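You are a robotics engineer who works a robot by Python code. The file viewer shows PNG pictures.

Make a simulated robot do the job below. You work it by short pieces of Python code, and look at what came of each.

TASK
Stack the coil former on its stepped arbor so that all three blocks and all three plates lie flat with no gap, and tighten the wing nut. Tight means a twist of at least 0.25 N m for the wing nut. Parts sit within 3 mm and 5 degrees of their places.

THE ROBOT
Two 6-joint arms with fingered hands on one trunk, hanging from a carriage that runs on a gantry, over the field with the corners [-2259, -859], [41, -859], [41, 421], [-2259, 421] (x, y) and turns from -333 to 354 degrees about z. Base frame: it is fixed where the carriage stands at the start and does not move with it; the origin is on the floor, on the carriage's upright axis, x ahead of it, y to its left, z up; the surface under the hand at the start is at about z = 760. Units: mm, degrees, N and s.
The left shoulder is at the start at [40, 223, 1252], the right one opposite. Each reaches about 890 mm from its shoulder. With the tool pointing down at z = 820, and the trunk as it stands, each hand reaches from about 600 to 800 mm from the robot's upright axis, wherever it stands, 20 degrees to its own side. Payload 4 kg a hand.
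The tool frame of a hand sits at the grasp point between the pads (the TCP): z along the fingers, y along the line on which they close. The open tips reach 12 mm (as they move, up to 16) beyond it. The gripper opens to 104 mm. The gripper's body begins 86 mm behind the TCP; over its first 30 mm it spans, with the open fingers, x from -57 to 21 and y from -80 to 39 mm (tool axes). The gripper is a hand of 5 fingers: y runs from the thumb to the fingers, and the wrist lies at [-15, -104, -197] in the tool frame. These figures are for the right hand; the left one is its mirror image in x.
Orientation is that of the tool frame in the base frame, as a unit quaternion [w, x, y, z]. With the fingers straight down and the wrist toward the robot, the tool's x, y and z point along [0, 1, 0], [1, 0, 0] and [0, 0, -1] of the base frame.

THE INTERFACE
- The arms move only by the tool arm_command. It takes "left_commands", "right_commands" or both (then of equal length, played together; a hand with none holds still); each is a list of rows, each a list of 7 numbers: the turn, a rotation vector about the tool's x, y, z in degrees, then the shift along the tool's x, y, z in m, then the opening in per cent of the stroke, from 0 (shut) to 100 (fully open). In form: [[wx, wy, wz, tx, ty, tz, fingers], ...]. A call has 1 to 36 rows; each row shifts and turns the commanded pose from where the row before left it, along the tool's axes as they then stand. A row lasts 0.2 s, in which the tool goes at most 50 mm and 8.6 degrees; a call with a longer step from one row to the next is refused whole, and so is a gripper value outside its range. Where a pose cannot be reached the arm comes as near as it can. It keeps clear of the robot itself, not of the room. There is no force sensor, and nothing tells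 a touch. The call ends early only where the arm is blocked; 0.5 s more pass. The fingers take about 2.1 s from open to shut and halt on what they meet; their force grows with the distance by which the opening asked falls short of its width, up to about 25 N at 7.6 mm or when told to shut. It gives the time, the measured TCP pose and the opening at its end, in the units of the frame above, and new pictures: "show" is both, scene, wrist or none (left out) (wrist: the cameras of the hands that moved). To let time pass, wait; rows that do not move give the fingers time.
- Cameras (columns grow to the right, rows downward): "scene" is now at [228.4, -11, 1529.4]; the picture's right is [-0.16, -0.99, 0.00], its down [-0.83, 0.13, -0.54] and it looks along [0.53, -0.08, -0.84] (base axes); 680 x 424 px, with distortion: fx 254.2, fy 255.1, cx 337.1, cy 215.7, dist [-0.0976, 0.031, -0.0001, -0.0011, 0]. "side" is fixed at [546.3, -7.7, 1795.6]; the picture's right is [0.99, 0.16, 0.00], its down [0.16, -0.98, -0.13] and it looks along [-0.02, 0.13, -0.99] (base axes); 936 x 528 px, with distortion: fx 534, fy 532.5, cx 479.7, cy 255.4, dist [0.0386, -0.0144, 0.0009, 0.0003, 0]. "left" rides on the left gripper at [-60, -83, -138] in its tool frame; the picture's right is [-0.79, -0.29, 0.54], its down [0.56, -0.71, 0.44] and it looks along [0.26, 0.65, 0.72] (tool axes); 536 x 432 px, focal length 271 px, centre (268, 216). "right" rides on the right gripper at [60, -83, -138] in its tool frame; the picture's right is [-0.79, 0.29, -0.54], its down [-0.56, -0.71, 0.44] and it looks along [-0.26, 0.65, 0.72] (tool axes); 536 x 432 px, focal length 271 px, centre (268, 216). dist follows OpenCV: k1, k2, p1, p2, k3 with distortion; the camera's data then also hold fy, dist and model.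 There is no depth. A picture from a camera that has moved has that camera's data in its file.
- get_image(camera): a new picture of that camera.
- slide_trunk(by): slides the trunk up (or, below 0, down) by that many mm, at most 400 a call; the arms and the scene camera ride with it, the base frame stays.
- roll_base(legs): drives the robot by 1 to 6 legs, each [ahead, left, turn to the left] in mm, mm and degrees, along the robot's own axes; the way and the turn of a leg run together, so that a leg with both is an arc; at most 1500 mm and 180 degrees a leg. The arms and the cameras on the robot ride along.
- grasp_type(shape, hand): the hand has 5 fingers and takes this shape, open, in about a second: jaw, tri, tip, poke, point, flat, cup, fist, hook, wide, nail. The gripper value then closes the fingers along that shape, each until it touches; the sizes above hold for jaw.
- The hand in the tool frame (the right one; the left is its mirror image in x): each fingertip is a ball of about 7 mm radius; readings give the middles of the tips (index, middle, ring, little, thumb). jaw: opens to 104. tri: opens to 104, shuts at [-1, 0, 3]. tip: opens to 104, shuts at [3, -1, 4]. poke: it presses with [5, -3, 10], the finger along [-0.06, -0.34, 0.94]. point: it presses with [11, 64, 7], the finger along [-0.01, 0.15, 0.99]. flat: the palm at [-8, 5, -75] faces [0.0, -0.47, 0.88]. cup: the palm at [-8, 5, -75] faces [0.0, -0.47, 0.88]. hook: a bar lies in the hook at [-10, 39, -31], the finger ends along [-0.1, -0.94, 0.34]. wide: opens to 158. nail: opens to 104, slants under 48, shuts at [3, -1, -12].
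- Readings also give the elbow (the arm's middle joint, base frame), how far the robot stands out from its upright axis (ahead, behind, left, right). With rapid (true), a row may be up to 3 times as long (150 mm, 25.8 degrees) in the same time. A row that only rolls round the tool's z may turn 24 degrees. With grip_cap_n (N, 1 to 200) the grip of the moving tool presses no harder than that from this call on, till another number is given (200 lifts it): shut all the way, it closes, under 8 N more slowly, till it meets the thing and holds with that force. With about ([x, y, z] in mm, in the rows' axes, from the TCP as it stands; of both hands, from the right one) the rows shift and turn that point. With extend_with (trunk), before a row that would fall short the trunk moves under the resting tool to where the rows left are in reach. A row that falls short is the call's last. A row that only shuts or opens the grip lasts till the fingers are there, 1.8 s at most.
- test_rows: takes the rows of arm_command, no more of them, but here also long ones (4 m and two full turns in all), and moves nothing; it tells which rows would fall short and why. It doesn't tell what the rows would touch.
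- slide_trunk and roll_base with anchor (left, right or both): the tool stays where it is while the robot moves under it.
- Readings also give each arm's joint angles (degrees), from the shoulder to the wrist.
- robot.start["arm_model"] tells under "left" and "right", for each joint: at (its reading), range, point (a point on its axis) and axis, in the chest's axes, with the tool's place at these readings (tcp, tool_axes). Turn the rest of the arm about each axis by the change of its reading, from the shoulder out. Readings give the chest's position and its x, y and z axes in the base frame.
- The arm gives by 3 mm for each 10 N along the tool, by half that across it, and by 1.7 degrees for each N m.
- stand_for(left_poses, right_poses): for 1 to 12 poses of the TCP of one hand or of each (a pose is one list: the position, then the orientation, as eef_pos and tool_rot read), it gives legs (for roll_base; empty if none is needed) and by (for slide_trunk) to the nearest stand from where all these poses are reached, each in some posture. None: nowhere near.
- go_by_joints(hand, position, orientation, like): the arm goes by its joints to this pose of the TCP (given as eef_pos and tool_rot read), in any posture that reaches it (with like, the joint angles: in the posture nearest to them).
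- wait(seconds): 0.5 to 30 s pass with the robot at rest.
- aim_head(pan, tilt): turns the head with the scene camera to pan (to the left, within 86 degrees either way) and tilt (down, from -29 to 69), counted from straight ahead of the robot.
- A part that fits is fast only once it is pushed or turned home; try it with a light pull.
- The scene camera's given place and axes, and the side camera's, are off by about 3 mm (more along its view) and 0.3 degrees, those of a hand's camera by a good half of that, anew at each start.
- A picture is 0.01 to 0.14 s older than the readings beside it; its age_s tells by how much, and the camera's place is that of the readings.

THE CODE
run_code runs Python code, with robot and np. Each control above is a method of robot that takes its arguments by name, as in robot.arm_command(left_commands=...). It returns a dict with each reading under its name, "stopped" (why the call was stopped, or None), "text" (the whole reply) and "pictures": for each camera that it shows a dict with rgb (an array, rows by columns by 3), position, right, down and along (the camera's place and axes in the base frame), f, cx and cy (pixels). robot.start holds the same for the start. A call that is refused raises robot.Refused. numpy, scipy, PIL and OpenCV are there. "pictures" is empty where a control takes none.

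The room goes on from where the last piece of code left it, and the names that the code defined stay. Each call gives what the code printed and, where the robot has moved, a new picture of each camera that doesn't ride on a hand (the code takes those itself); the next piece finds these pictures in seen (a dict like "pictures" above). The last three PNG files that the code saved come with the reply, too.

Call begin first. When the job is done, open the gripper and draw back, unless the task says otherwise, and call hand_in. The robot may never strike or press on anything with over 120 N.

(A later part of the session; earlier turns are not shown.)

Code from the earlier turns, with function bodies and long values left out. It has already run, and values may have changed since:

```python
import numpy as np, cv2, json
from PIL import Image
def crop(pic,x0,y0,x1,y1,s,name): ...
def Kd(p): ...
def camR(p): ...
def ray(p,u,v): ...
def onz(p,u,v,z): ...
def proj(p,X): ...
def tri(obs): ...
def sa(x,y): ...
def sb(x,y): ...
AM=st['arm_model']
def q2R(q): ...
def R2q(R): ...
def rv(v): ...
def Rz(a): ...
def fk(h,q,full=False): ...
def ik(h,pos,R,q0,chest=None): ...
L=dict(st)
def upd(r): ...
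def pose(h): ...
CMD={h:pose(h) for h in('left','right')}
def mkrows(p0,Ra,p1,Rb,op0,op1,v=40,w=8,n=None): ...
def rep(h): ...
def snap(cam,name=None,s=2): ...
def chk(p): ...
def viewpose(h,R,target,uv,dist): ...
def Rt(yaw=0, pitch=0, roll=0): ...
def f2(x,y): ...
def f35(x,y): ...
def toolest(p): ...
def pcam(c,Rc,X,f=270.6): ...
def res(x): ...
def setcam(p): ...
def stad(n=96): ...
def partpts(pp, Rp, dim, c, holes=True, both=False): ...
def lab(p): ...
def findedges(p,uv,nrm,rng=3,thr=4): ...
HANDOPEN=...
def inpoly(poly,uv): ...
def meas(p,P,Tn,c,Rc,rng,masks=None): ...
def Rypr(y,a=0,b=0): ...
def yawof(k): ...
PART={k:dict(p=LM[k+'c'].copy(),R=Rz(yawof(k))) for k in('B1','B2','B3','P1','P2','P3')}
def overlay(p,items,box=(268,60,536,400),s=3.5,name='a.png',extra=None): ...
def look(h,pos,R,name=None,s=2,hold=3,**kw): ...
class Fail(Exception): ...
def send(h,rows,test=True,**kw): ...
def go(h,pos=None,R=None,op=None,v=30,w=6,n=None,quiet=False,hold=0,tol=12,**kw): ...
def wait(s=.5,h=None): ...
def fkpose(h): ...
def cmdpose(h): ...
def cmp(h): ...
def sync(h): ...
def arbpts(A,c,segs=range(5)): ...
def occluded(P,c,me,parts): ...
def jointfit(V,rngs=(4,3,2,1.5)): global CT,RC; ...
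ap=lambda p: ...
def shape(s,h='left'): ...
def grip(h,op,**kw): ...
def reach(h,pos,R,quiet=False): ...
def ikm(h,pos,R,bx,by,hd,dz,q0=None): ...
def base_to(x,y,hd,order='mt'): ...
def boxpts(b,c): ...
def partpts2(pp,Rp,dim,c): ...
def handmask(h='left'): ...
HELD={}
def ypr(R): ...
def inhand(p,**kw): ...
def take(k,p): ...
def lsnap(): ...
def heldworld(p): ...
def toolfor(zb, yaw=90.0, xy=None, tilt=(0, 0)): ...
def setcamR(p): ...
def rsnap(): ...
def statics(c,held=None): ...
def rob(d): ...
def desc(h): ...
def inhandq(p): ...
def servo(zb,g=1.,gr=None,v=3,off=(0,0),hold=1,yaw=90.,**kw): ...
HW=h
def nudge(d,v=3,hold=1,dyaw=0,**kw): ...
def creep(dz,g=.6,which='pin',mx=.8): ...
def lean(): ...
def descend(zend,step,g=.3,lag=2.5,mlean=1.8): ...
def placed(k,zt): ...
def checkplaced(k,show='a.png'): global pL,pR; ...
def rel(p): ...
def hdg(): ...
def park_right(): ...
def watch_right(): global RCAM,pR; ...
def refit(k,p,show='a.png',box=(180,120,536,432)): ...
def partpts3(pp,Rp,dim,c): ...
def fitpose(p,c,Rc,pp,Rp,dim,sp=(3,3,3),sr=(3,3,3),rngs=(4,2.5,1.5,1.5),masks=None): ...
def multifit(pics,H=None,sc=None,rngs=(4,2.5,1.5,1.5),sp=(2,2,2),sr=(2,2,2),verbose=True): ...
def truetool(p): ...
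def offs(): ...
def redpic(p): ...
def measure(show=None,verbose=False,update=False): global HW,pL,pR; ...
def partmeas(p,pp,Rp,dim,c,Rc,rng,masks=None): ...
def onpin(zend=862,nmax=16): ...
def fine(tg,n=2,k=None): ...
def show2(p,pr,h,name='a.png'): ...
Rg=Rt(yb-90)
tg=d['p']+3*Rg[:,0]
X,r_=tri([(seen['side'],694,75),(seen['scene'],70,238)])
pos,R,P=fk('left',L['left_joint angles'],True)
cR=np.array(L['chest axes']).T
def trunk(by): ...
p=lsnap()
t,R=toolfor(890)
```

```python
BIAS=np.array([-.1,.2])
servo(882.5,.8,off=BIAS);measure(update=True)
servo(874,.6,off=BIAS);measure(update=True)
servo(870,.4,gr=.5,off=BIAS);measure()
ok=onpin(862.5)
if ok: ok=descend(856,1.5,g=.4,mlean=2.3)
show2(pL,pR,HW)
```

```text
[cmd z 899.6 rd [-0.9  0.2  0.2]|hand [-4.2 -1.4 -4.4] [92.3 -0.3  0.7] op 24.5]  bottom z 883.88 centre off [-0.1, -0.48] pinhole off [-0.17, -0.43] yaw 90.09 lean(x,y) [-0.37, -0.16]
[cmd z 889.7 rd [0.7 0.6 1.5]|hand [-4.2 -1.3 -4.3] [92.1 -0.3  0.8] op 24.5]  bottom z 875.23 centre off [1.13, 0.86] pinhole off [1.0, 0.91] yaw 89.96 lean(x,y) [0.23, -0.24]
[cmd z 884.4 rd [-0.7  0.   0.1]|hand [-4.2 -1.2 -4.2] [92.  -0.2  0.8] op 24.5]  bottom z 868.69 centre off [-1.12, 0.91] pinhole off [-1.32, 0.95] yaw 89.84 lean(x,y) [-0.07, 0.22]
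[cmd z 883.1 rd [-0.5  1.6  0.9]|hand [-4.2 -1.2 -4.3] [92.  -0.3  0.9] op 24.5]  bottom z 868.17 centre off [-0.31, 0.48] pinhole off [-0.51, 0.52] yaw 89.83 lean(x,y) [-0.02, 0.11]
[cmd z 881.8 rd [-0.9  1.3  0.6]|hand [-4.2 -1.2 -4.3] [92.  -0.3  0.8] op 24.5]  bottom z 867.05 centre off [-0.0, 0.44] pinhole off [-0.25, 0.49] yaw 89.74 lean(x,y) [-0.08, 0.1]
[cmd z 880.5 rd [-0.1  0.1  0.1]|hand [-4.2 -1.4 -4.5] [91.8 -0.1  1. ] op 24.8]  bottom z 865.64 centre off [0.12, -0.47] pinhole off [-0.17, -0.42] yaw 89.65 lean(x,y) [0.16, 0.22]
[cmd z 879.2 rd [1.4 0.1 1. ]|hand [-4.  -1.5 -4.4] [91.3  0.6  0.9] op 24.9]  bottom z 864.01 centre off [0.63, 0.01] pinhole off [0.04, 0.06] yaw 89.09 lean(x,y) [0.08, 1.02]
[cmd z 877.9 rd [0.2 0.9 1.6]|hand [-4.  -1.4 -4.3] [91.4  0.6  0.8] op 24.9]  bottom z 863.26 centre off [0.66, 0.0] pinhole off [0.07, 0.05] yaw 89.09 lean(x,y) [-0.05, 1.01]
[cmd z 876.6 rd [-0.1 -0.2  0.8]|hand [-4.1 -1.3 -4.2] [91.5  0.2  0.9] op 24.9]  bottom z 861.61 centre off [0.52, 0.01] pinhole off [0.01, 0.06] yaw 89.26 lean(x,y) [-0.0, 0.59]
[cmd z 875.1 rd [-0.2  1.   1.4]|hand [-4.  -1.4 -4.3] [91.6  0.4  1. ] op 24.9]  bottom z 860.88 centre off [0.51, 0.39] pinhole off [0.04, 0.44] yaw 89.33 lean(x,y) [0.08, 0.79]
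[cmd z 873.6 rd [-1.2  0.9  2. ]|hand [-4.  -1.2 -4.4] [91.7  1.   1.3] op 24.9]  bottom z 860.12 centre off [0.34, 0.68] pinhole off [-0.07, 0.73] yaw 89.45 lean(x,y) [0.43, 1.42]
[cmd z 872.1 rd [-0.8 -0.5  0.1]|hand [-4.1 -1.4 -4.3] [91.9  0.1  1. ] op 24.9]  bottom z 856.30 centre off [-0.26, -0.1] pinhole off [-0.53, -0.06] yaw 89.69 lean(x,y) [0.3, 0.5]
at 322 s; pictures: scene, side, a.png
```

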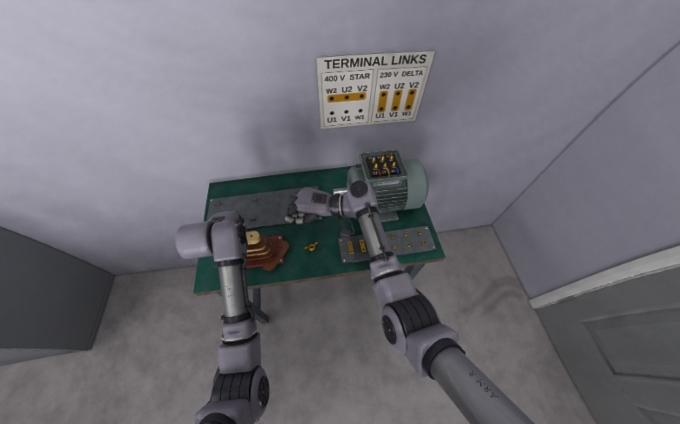

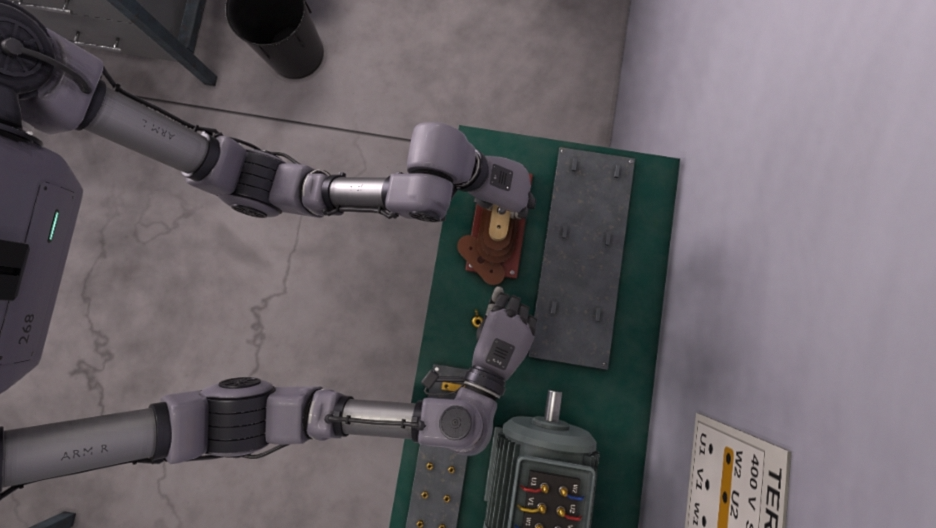

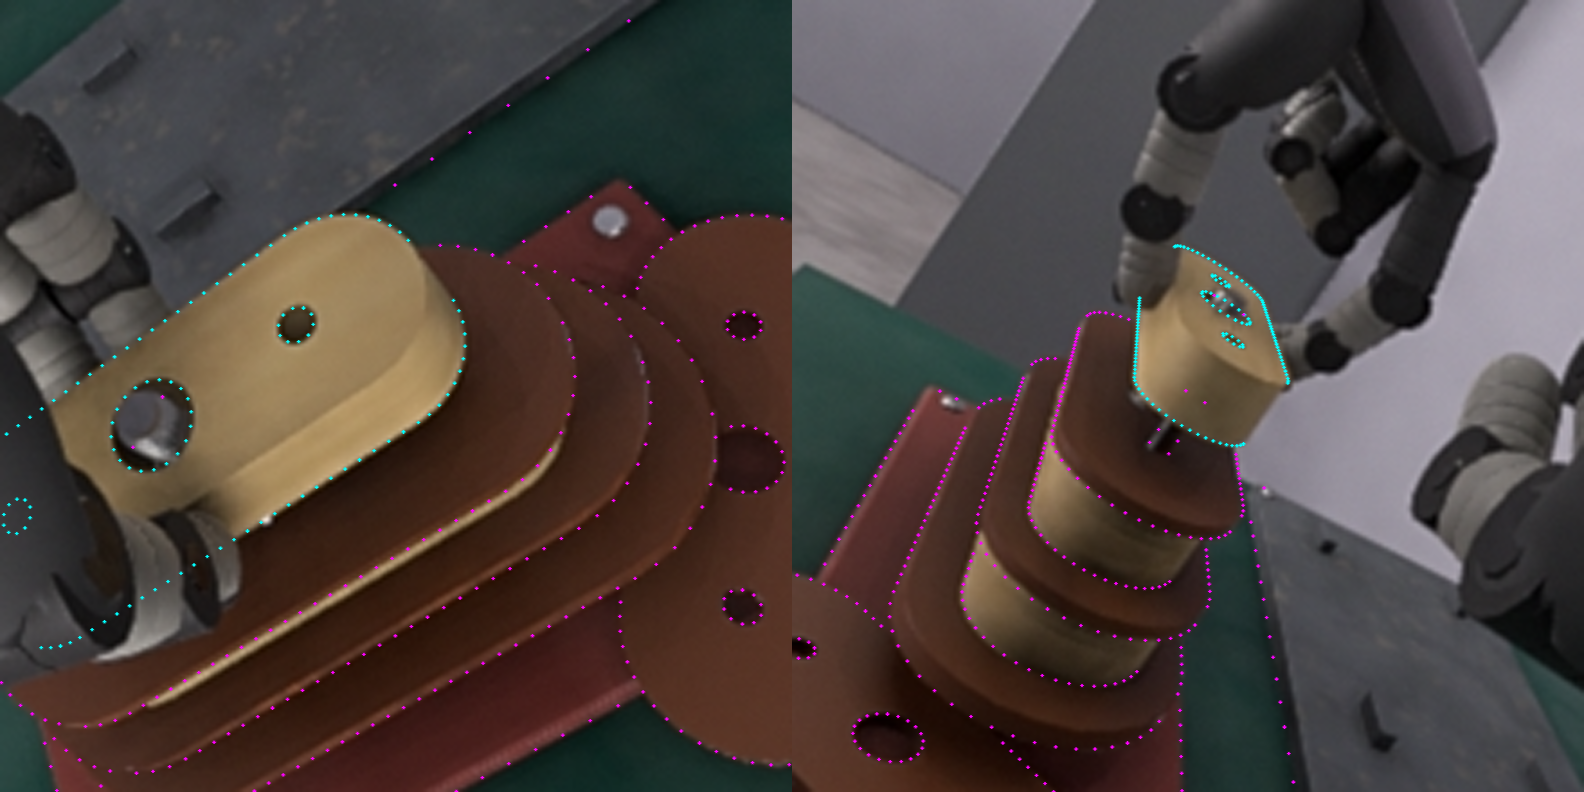

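```python
ok=descend(840.4,4,g=.25,mlean=2.3,lag=2.5)
nudge([0,0,-1]);measure()
if offs()[0]<841:
    grip('left',46)
    placed('B3',860.2)
    nudge([0,0,25],v=8);h=checkplaced('B3','a.png');PART['B3'].update(p=h['p'],R=h['R'])
    go('left',[551,200,935],v=20,quiet=True)
else: show2(pL,pR,HW)
```

```text
[cmd z 868.1 rd [-0.3  0.7  0.2]|hand [-4.1 -1.3 -4.2] [91.8  0.2  1. ] op 24.9]  bottom z 852.40 centre off [-0.01, -0.21] pinhole off [-0.34, -0.16] yaw 89.60 lean(x,y) [0.2, 0.58]
[cmd z 864.1 rd [-0.7  0.4 -0.9]|hand [-4.1 -1.2 -4. ] [92.  -0.1  1.2] op 24.9]  bottom z 848.47 centre off [-0.02, -0.18] pinhole off [-0.24, -0.14] yaw 89.79 lean(x,y) [0.42, 0.32]
[cmd z 860.1 rd [ 0.5 -0.4 -0.1]|hand [-4.2 -1.2 -4. ] [91.9 -0.2  1.2] op 24.9]  bottom z 843.80 centre off [0.14, -0.21] pinhole off [-0.14, -0.16] yaw 89.69 lean(x,y) [0.43, 0.24]
[cmd z 856.7 rd [ 0.5  1.2 -0.1]|hand [-4.1 -1.3 -4.2] [91.9 -0.4  1.1] op 25.0]  bottom z 840.89 centre off [0.15, 0.7] pinhole off [-0.12, 0.74] yaw 89.69 lean(x,y) [0.3, 0.04]
[cmd z 855.7 rd [0.6 1.2 0.7]|hand [-4.2 -1.2 -4.3] [92.1 -0.4  1.6] op 25.0]  bottom z 840.68 centre off [0.11, 0.7] pinhole off [-0.08, 0.75] yaw 89.86 lean(x,y) [0.85, -0.02]
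left 46 opening 48.2 [[-8.0, 31.2, 4.2], [10.7, 31.8, 3.8], [25.7, -7.8, -55.4], [42.3, -10.5, -62.8], [-0.2, -32.0, 3.6]] t 327.4
  cams [[0.23, -1.03, 0.32, -0.04, -0.15, 0.03], [0.03, 0.08, 0.17, -0.04, 0.01, 0.03]] n [(305, 102), (408, 89)] rms 0.69
  bottom z 840.70 centre off [-0.06, 0.74] pinhole off [-0.32, 0.78] yaw 89.71 lean(x,y) [0.75, -0.08]
at 330 s; pictures: scene, side, a.png
```

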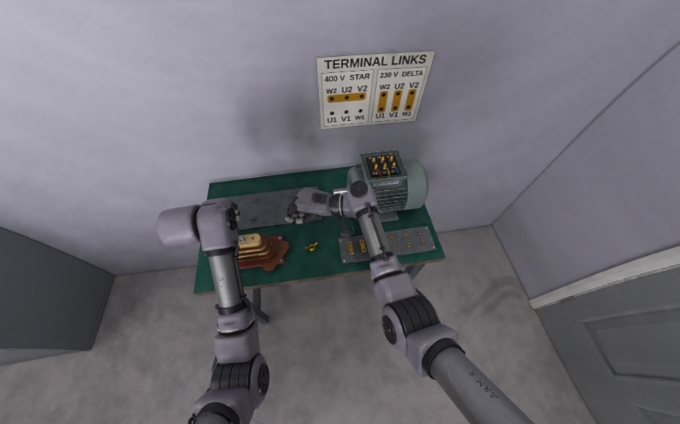

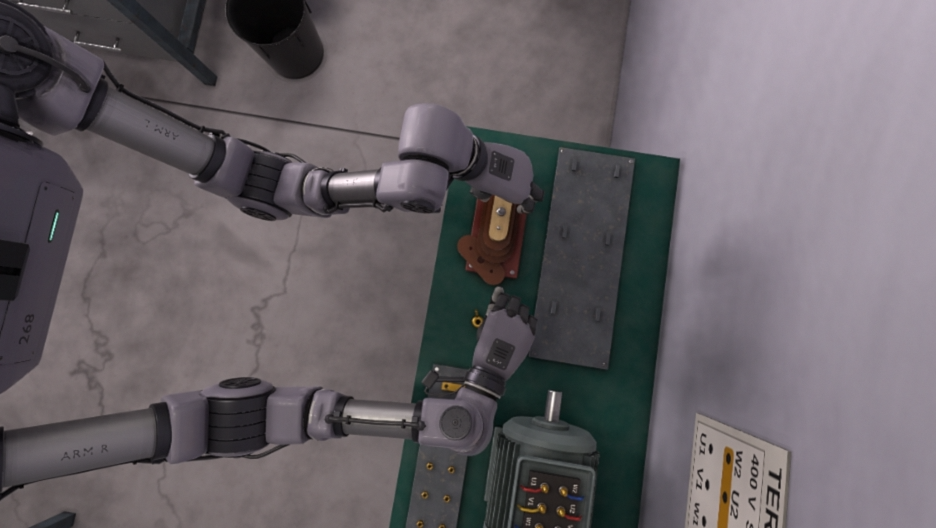

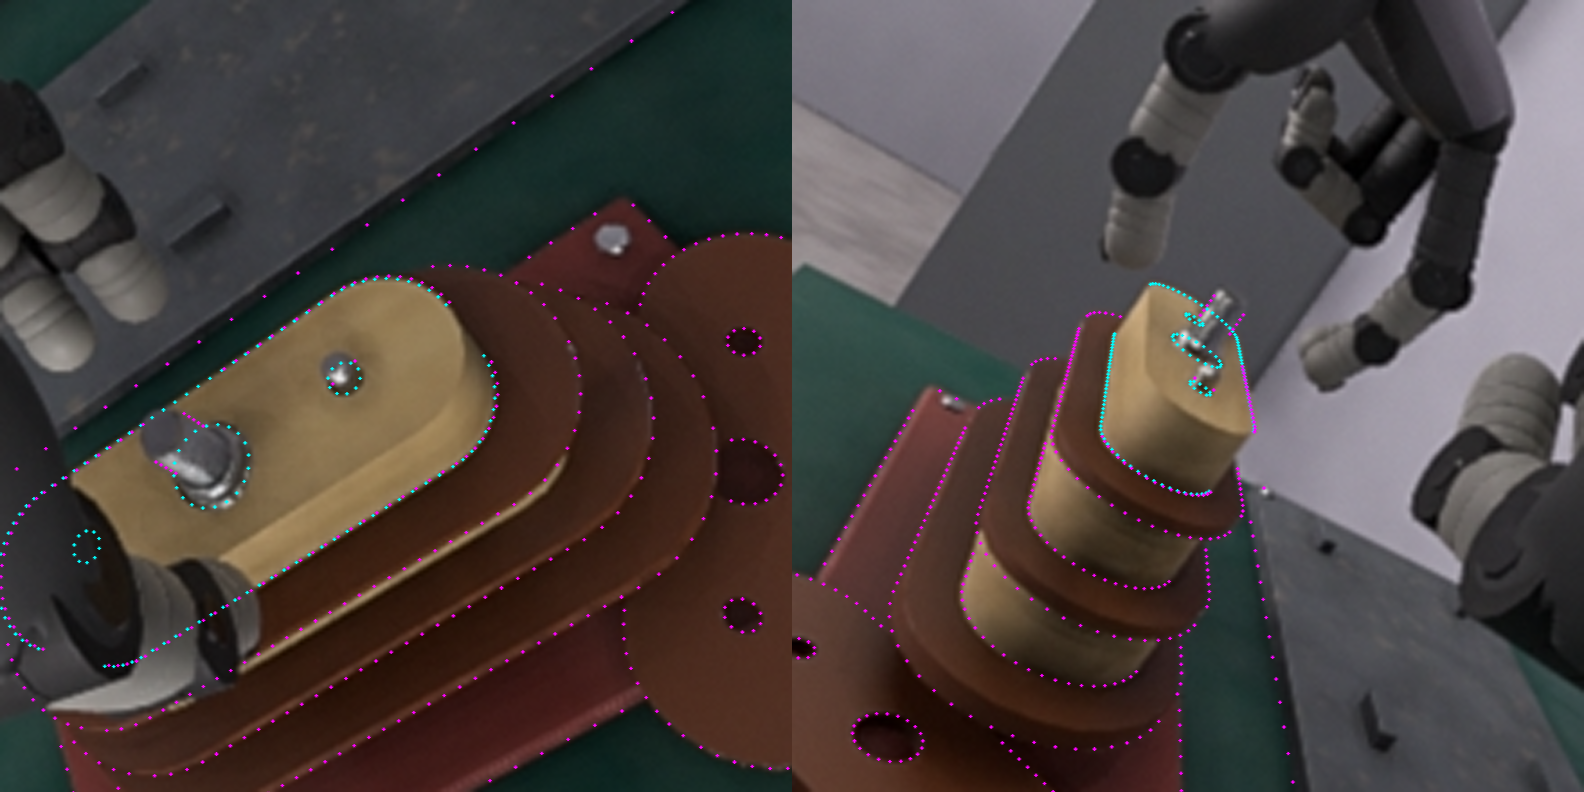

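```python
park_right()
r=upd(robot.aim_head(pan=55,tilt=35));H1=r['pictures']['scene'];crop(H1,0,0,680,424,1.5,'a.png')
print({a:b for a,b in H1.items() if a!='rgb'})
AM_=AM
def ikm(h,pos,R,bx,by,hd,dz):
    ch=(np.array([bx,by,1251.4+dz]),Rz(hd))
    yaw=np.degrees(np.arctan2(R[1,1],R[0,1]))-hd
    if h=='right': yaw=-yaw
    q,e,m=ik(h,pos,R,[30,0,0,80,-yaw*.5,-80,yaw],ch)
    if e>.5: return q,-e
    body=q[1]+min(23,max(9,9+(q[0]-18)*.55))
    return q,min(m,q[3]-25,body*1.5)
poses=[([527,115,772],-39),([505,85,800],-39),([505,85,900],-39),([721,42,780],0),([721,42,900],0)]
out=[]
for bx in(20,-40,-100):
 for by in(150,230,310,390):
  for hd in(15,0,-15,-30):
    ms=[ikm('right',p,Rt(y),bx,by,hd,0)[1] for p,y in poses]
    out.append((round(float(min(ms)),1),bx,by,hd,np.round(ms,0).tolist()))
out.sort(key=lambda a:-a[0])
for o in out[:8]: print(o)
out.sort(key=lambda a:-min(a[4][:3]))
for o in out[:8]: print(o)
```

```text
{'position': array([ 154.8,   45.9, 1559.6]), 'right': array([ 0.8, -0.6,  0. ]), 'down': array([-0.3, -0.5, -0.8]), 'along': array([ 0.5,  0.7, -0.6]), 'f': 254.2, 'cx': 337.1, 'cy': 215.7, 'fy': 255.1, 'dist': array([-0.1,  0. , -0. , -0. ,  0. ]), 'model': 'radial', 'age_s': 0.064}
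(14.5, -40, 390, 15, [28.0, 32.0, 14.0, 16.0, 39.0])
(11.8, 20, 390, 15, [27.0, 29.0, 12.0, 43.0, 40.0])
(9.3, -40, 310, 15, [9.0, 15.0, 15.0, 23.0, 42.0])
(4.1, 20, 310, 15, [4.0, 10.0, 9.0, 41.0, 36.0])
(-0.9, 20, 390, 0, [-1.0, 5.0, 3.0, 19.0, 32.0])
(-8.4, -40, 230, 15, [-7.0, -5.0, -8.0, 23.0, 33.0])
(-15.5, -40, 310, 0, [-14.0, -11.0, -14.0, -16.0, 14.0])
(-16.4, -100, 230, 15, [2.0, 2.0, 4.0, -16.0, 14.0])
(-29.1, -100, 390, 15, [29.0, 35.0, 19.0, -29.0, -2.0])
(14.5, -40, 390, 15, [28.0, 32.0, 14.0, 16.0, 39.0])
(-19.0, -100, 310, 15, [13.0, 18.0, 19.0, -19.0, 13.0])
(11.8, 20, 390, 15, [27.0, 29.0, 12.0, 43.0, 40.0])
(-70.3, -100, 390, 0, [12.0, 13.0, 16.0, -70.0, -38.0])
(9.3, -40, 310, 15, [9.0, 15.0, 15.0, 23.0, 42.0])
(4.1, 20, 310, 15, [4.0, 10.0, 9.0, 41.0, 36.0])
(-16.4, -100, 230, 15, [2.0, 2.0, 4.0, -16.0, 14.0])
at 334 s; pictures: scene, side, a.png
```

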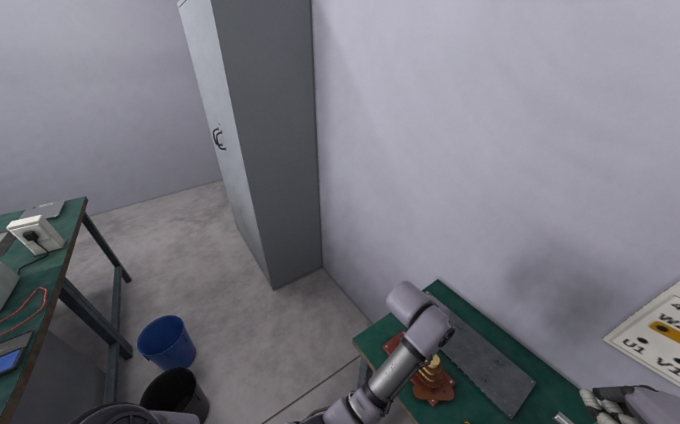

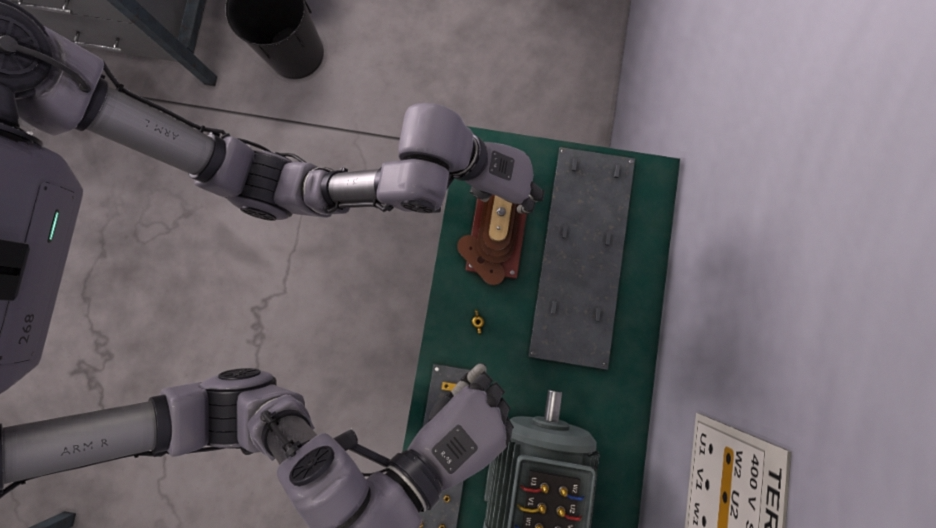

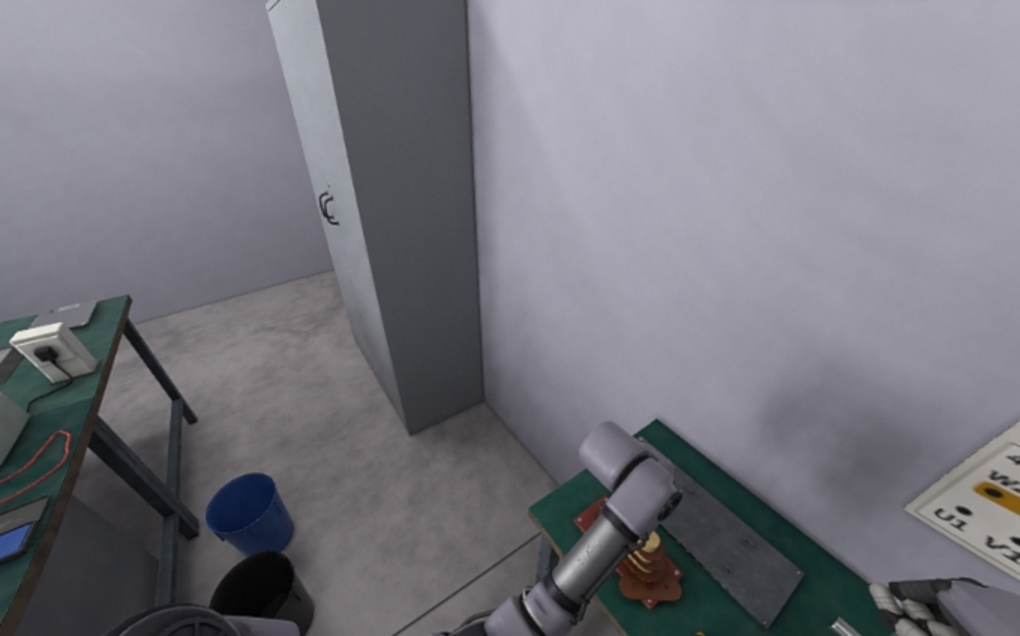

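```python
f15=lambda x,y:((x+.5)/1.5-.5,(y+.5)/1.5-.5)
print('cabinet foot',onz(H1,*f15(411,434),0),onz(H1,*f15(484,401),0),onz(H1,*f15(355,340),0))
print('bench2 edge',[onz(H1,*f15(*a),760) for a in((130,296),(90,420),(10,630))])
print('bins',onz(H1,*f15(242,505),280),onz(H1,*f15(255,590),280))
print(L['stands out'],L['left_elbow'],L['right_elbow'])
for bx,by,hd in((-30,385,15),(-20,380,22)):
    print(bx,by,hd,[ (ikm('right',p,Rt(y),bx,by,hd,0)) for p,y in poses])
    print('left hand',np.array([bx,by,0])+Rz(hd)@np.array([600,230,1050]),'shoulder',np.array([bx,by,0])+Rz(hd)@np.array([40,290,1250]))
```

```text
cabinet foot [ 462.1 1349.4    0. ] [ 891.6 1335.6    0. ] [ 456.8 2303.2    0. ]
bench2 edge [array([-445.8, 2097.7,  760. ]), array([-442.7, 1262.2,  760. ]), array([-435.1,  709.9,  760. ])]
bins [-240.2 1152.4  280. ] [-233.8  823.8  280. ]
[674.0, 94.0, 285.0, 289.0] [179.9, 155.0, 972.2] [231.7, -173.3, 1020.3]
-30 385 15 [(array([  3.3,   8.9,   0. ,  96.9, -21.2, -78.5,  55.5]), np.float64(26.835531050262976)), (array([ -1.2,  15.2,   0. , 106. , -15.3, -83.6,  56.1]), 31.399546956464803), (array([   4.9,   19.5,    0. ,  118.2,  -10.7, -101.3,   51.9]), 13.735522162987209), (array([ 37.3,  23.6,   0. ,  47.8,  19.1, -50.7,  -0.8]), np.float64(22.800345299962345)), (array([ 37.4,  28. ,   0. ,  68. ,  20.2, -70.6,   4.4]), np.float64(42.97495927057126))]
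left hand [ 490.   762.5 1050. ] shoulder [ -66.4  675.5 1250. ]
-20 380 22 [(array([ -6.2,  17.9,   0. , 104.5, -15.6, -81.8,  65.6]), 33.165148757730535), (array([-12.8,  26.6,   0. , 113.4,  -8.7, -85.6,  70.1]), 29.385475838240268), (array([ -10.3,   38.8,    0. ,  127.5,    2.9, -102. ,   74.3]), 12.96349224910756), (array([ 22.7,  33.6,   0. ,  63.1,  25. , -53.1,   9.4]), np.float64(38.1009026131168)), (array([ 23. ,  41.5,   0. ,  80.5,  29.5, -70. ,  15.8]), 45.01362220199252)]
left hand [ 450.2  818.  1050. ] shoulder [ -91.5  663.9 1250. ]
at 334 s; pictures: none, as the robot has not moved
```

```python
go('left',[560,240,1020],Rt(-10),quiet=True)
upd(robot.aim_head(pan=-30,tilt=57))
base_to(-30,385,15)
shape('wide','right');grip('right',82)
d=PART['P3'];yb=ypr(d['R'])[0];Rg=Rt(yb);print(d['p'],ypr(d['R']))
tg=d['p']-2*Rg[:,0]
go('right',[600,250,1040],Rt(10,10))
go('right',[*(tg-30*Rg[:,0])[:2],935],Rg)
grip('right',81)
go('right',[*(tg-30*Rg[:,0])[:2],830],Rg,v=12,hold=2)
pr=rsnap();pr['masks']=[np.array([(536-x,y) for x,y in HANDOPEN])]
multifit([pr],None,rngs=(5,3,2,1.5))
overlay(pr,PART.values(),(0,60,400,432),2.6,'a.png')
```

```text
base [-31.2, 390.4, 15.6] [-31.2, 393.2, 1249.0] L [ 493.8  811.6 1018.8] [ 493.2  812.  1018.7] R [ 580.6  502.9 1099.6]
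right 82 opening 128.0 [[11.6, 70.2, -5.6], [-9.9, 71.8, -3.8], [-32.0, 70.8, -7.9], [-56.5, 66.2, -25.5], [1.2, -71.5, -4.8]] t 344.8
[527.2 115.2 774. ] [-39.   -0.2   0. ]
right t 347.3 pos [ 598.5  252.5 1040.3] err [-1.5  2.5  0.3] roterr [0.17, -0.01, 0.2] open 129.4 q [30.1, 5.5, 0.0, 116.9, 1.5, -100.1, 5.7] chest z 1249.0
right t 349.6 pos [506.4  91.5 934.4] err [-0.6  1.2 -0.6] roterr [0.05, 0.15, -0.07] open 129.4 q [7.7, 22.9, 0.0, 121.4, -7.6, -107.5, 52.1] chest z 1249.0
right 81 opening 128.0 [[12.2, 69.2, -4.9], [-9.9, 71.8, -3.8], [-32.0, 71.1, -7.2], [-56.6, 64.0, -24.0], [-0.3, -70.8, -3.8]] t 349.9
right t 352.3 pos [508.6  89.6 829.1] err [ 1.6 -0.7 -0.9] roterr [-0.15, 0.31, 0.08] open 128.1 q [-0.1, 18.0, 0.0, 109.9, -12.8, -89.0, 55.7] chest z 1249.0
  cams [[-0.06, -0.66, -0.43, -0.16, 0.09, -0.34]] n [(252, 0)] rms 0.62
at 352 s; pictures: scene, side, a.png
```

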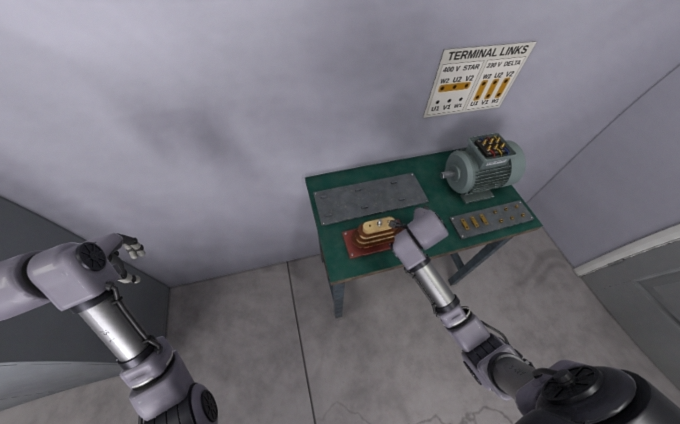

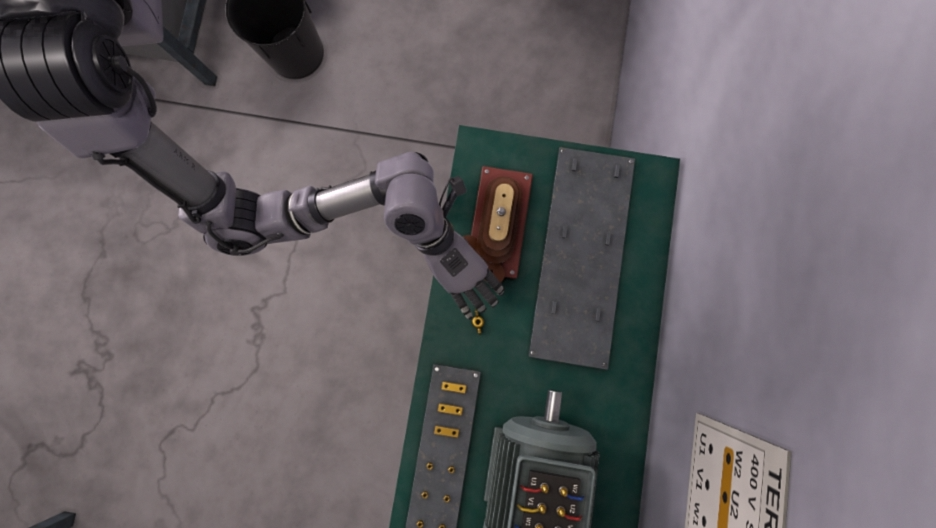

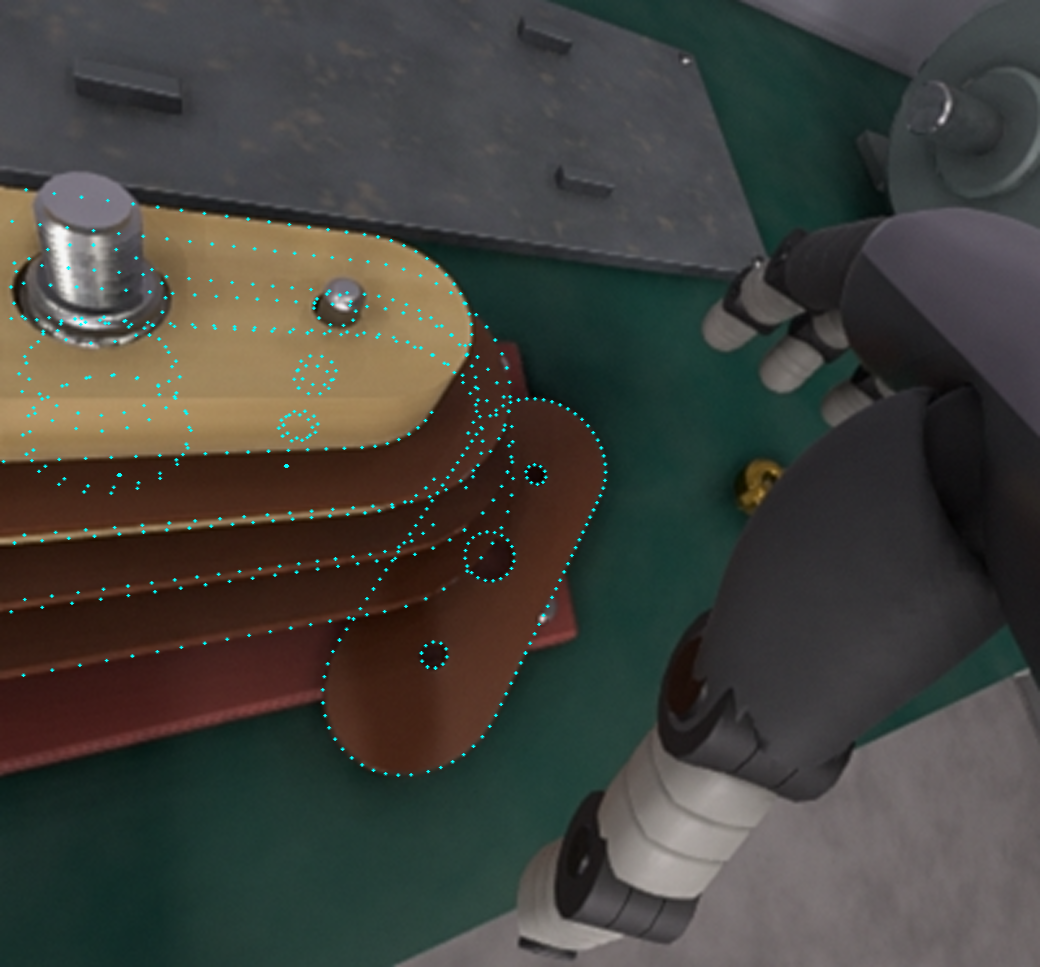

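```python
tg=d['p']-3.5*Rg[:,0]
go('right',[*(tg-8*Rg[:,0])[:2],800],Rg,v=8,quiet=True)
go('right',[*(tg-6*Rg[:,0])[:2],776],Rg,v=4,quiet=True)
go('right',[*tg[:2],773.5],Rg,v=2,hold=2)
WM=[np.array([(536,140),(335,140),(268,175),(268,205),(290,220),(300,240),(255,310),(215,365),(195,395),(195,432),(536,432)])]
def rs():
    pr=rsnap();pr['masks']=WM;return pr
pr=rs();multifit([pr],None,rngs=(5,3,2,1.5))
tr,Rr=pose('right');F=np.array(L['right_fingertips'])@Rr.T+tr;print(F)
overlay(pr,[PART['P3']],(100,100,400,432),3,'a.png',extra=F)
```

```text
right t 356.8 pos [525.6 111.4 773.1] err [ 0.6 -1.1 -0.4] roterr [0.0, 0.26, 0.08] open 128.1 q [2.1, 11.6, 0.0, 98.2, -18.9, -79.2, 56.3] chest z 1249.0
  cams [[0.13, 0.01, 1.17, -0.09, 0.01, -0.43]] n [(167, 0)] rms 0.7
[[587.1  77.4 777.7]
 [574.2  58.4 777.1]
 [560.8  41.8 780.1]
 [540.   27.  799.2]
 [470.3 155.6 777.2]]
at 357 s; pictures: scene, side, a.png
```

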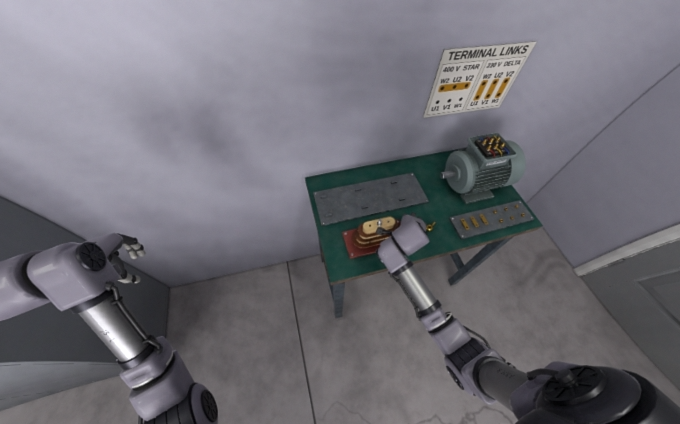

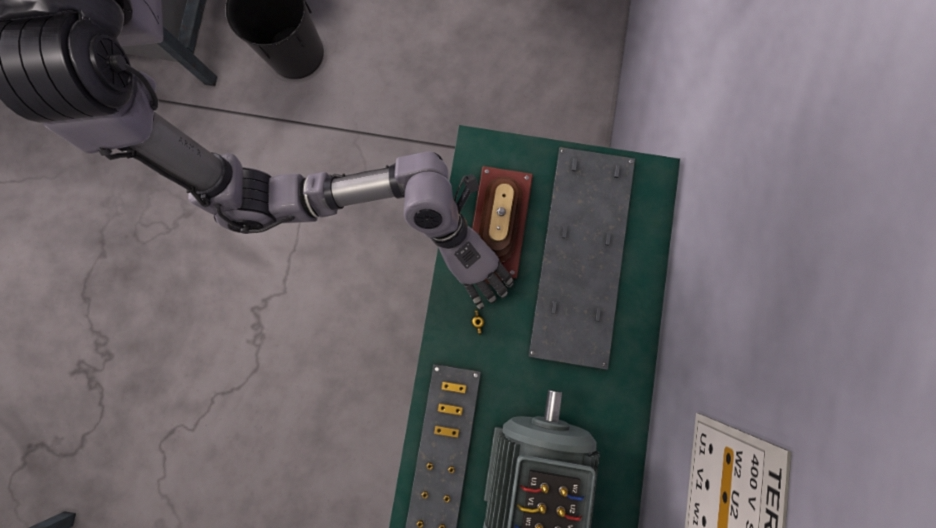

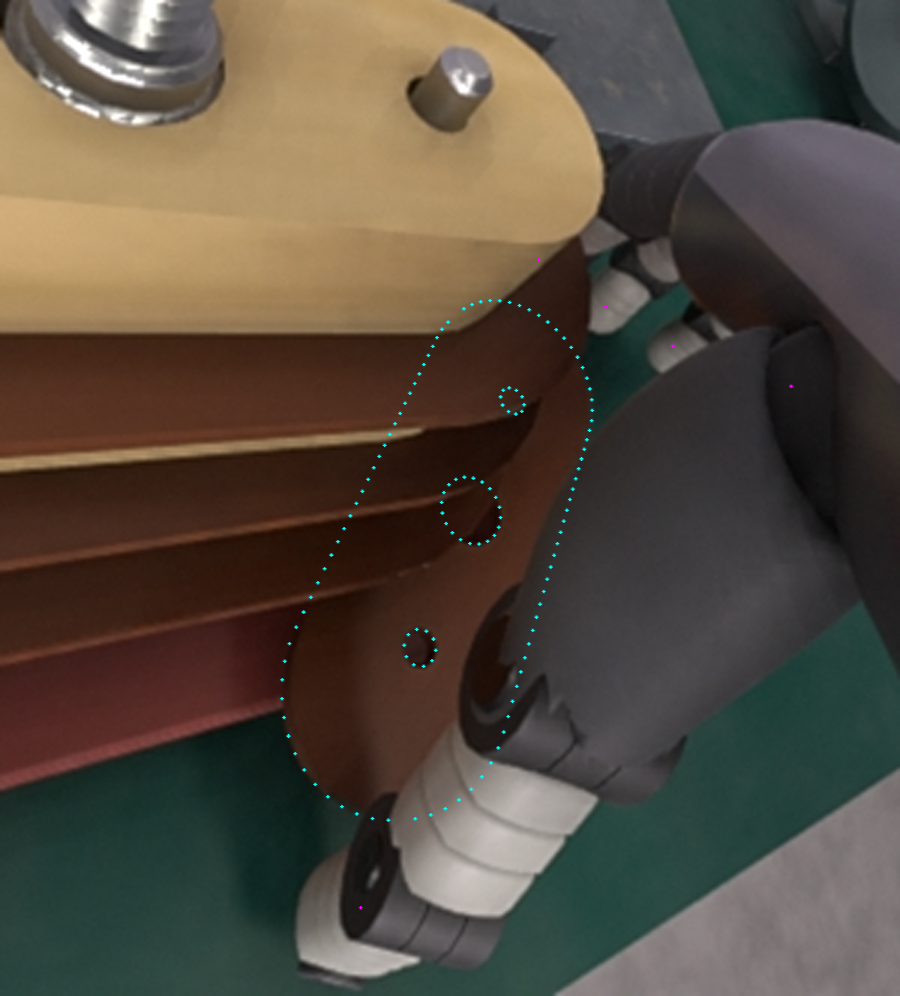

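```python
go('right',[*(tg[:2]+[0,1]),773.3],Rg,v=2,quiet=True)
grip('right',75,grip_cap_n=10)
grip('right',64);wait(1,'right');print(L['right_fingertips'])
pr=rs();multifit([pr],None,rngs=(5,3,2,1.5))
tr,Rr=pose('right');F=np.array(L['right_fingertips'])@Rr.T+tr;print(F)
overlay(pr,[PART['P3']],(100,100,400,432),3,'a.png',extra=F)
```

```text
right 75 opening 119.3 [[12.3, 64.4, -0.8], [-10.7, 64.4, -0.3], [-31.4, 67.3, -3.3], [-56.8, 61.1, -23.0], [-0.2, -63.2, -1.1]] t 358.6
right 64 opening 110.7 [[10.7, 59.6, 0.9], [-10.2, 58.9, 3.3], [-30.9, 57.4, 0.0], [-54.0, 52.9, -16.7], [-0.2, -63.9, -0.8]] t 359.9
right t 360.9 pos [525.1 112.4 775. ] err [ 0.1 -1.1  1.7] roterr [0.0, 0.26, 0.03] open 108.1 q [2.3, 11.5, 0.0, 98.2, -18.9, -79.5, 56.1] chest z 1249.0
[[11.0, 61.5, 1.5], [-10.3, 59.3, 3.5], [-30.8, 54.6, 0.4], [-54.4, 52.3, -17.4], [-1.4, -62.2, -1.1]]
  cams [[-0.53, 0.33, 0.39, -0.3, 0.1, -0.44]] n [(172, 0)] rms 0.85
[[579.8  82.3 773.3]
 [564.7  67.1 771.3]
 [548.2  54.1 774.5]
 [531.6  37.2 792.4]
 [475.9 150.4 776.3]]
at 361 s; pictures: scene, side, a.png
```

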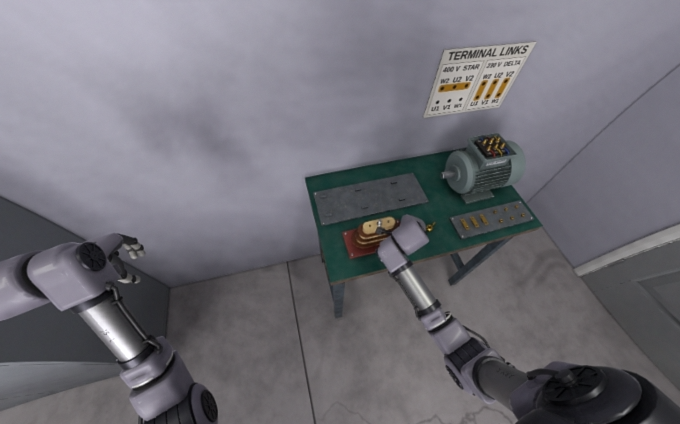

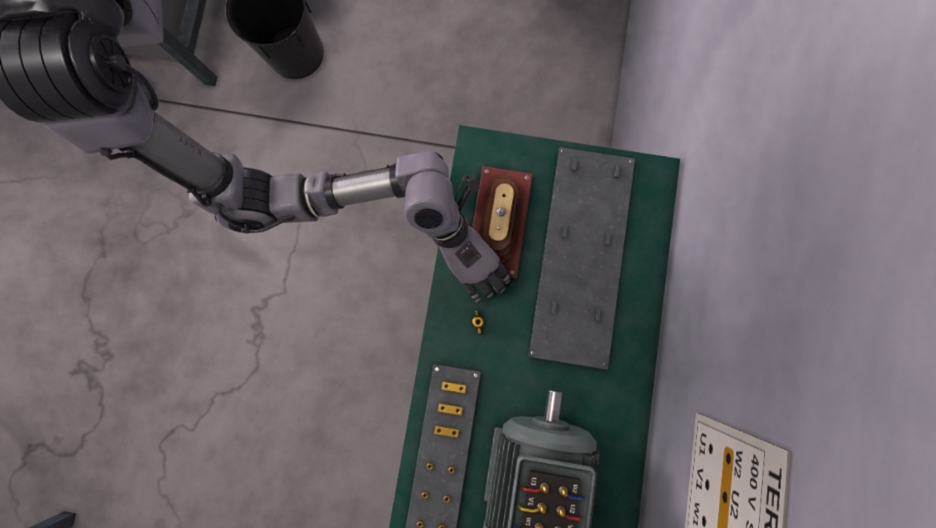

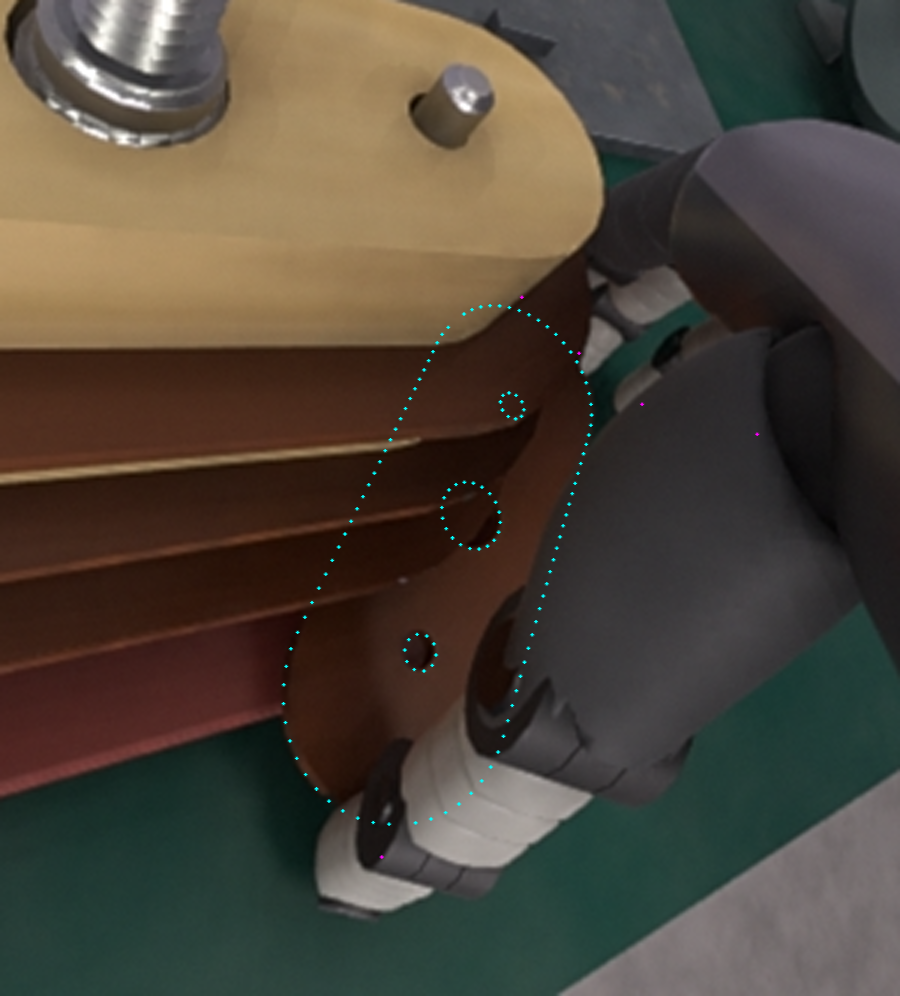

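```python
grip('right',77)
Rg2=Rt(yb,1.7)
go('right',[*(tg[:2]+[0,1]),771.8],Rg2,v=1,hold=2)
tr,Rr=pose('right');print(np.array(L['right_fingertips'])@Rr.T+tr)
grip('right',64);wait(1,'right');print(L['right_fingertips'])
pr=rs();multifit([pr],None,rngs=(5,3,2,1.5))
tr,Rr=pose('right');F=np.array(L['right_fingertips'])@Rr.T+tr;print(F);print('fk',fkpose('right')[0])
overlay(pr,[PART['P3']],(100,100,400,432),3,'a.png',extra=F)
```

```text
right 77 opening 126.7 [[11.6, 62.0, 0.5], [-9.5, 62.9, 0.8], [-32.2, 66.0, -3.2], [-56.0, 61.0, -22.7], [0.3, -69.2, -2.8]] t 362.0
right t 363.0 pos [526.2 113.1 772. ] err [ 1.2 -0.4  0.2] roterr [-0.03, -0.09, 0.18] open 122.1 q [1.3, 10.8, 0.0, 97.9, -21.3, -77.1, 57.0] chest z 1249.0
[[585.3  80.7 775.9]
 [573.1  63.2 775.2]
 [559.8  46.3 779.5]
 [538.9  29.5 798.1]
 [472.9 155.1 773. ]]
right 64 opening 106.6 [[11.2, 63.1, 1.3], [-10.1, 61.9, 1.9], [-31.2, 55.4, -1.1], [-54.0, 52.3, -16.9], [-1.4, -62.3, 1.8]] t 364.2
right t 365.2 pos [526.9 113.7 774.3] err [1.9 0.2 2.5] roterr [0.02, -0.2, -0.02] open 106.5 q [1.4, 10.9, 0.0, 98.1, -21.1, -77.3, 57.0] chest z 1249.0
[[11.1, 61.7, 2.7], [-10.1, 61.9, 1.9], [-31.2, 55.4, -1.1], [-54.0, 52.3, -16.9], [-1.4, -62.3, 1.8]]
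  cams [[0.14, -0.47, 1.7, 0.04, 0.17, -0.39]] n [(183, 0)] rms 0.77
[[581.9  83.4 773.6]
 [568.7  66.9 774.4]
 [550.2  54.6 777.1]
 [533.1  39.1 792.7]
 [477.7 151.8 770.5]]
fk [525.7 112.6 771.9]
at 365 s; pictures: scene, side, a.png
```

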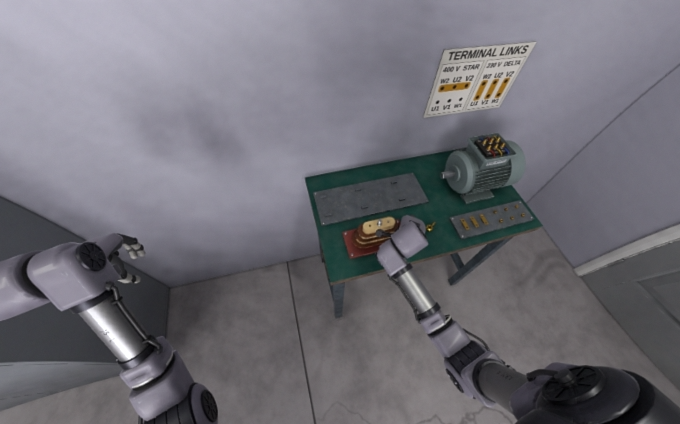

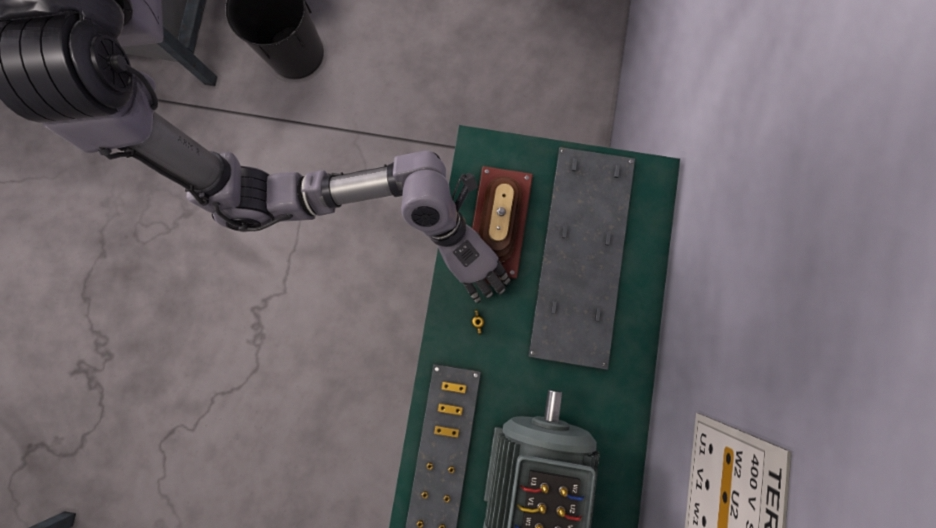

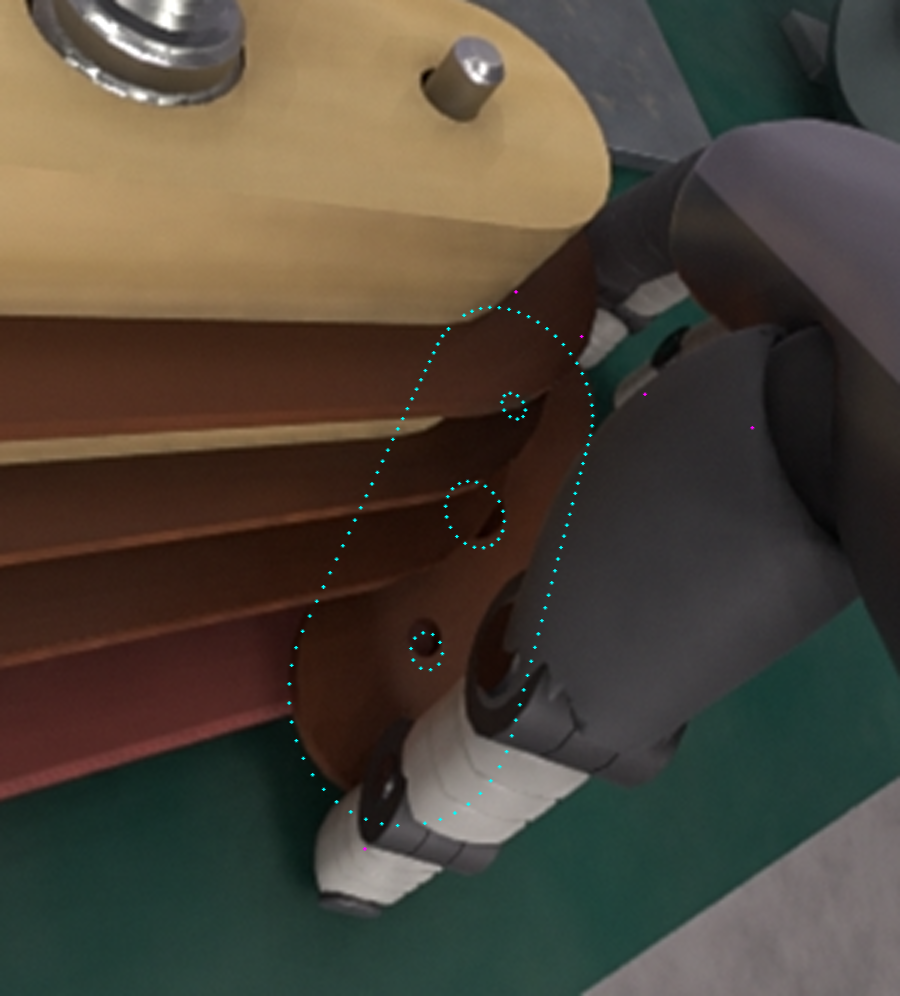

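```python
t,R=CMD['right']
go('right',t+[0,0,5.5],v=1.5,hold=1);pa=rs()
go('right',t+[0,0,6]-42*Rg[:,0],v=4,hold=1);print(L['right_opening'],L['right_fingertips'])
pb=rs()
Image.fromarray(np.hstack([overlay(pa,[],(100,100,400,432),2.5,None),overlay(pb,[],(100,100,400,432),2.5,None)])).save('a.png')
```

```text
right t 366.6 pos [525.4 112.1 776.8] err [ 0.4 -1.4 -0.5] roterr [-0.03, -0.09, -0.02] open 105.2 q [1.4, 10.9, 0.0, 98.7, -21.1, -78.0, 56.7] chest z 1249.0
right t 369.2 pos [498.4  80.9 778.5] err [-0.1  0.1  0.7] roterr [-0.03, -0.09, -0.02] open 105.5 q [-5.1, 16.8, 0.0, 104.3, -16.2, -78.1, 59.6] chest z 1249.0
105.5 [[10.0, 61.1, 2.0], [-10.0, 60.9, 3.1], [-31.2, 55.4, -1.1], [-54.0, 52.3, -16.9], [-0.2, -61.5, 1.2]]
at 369 s; pictures: scene, side, a.png
```

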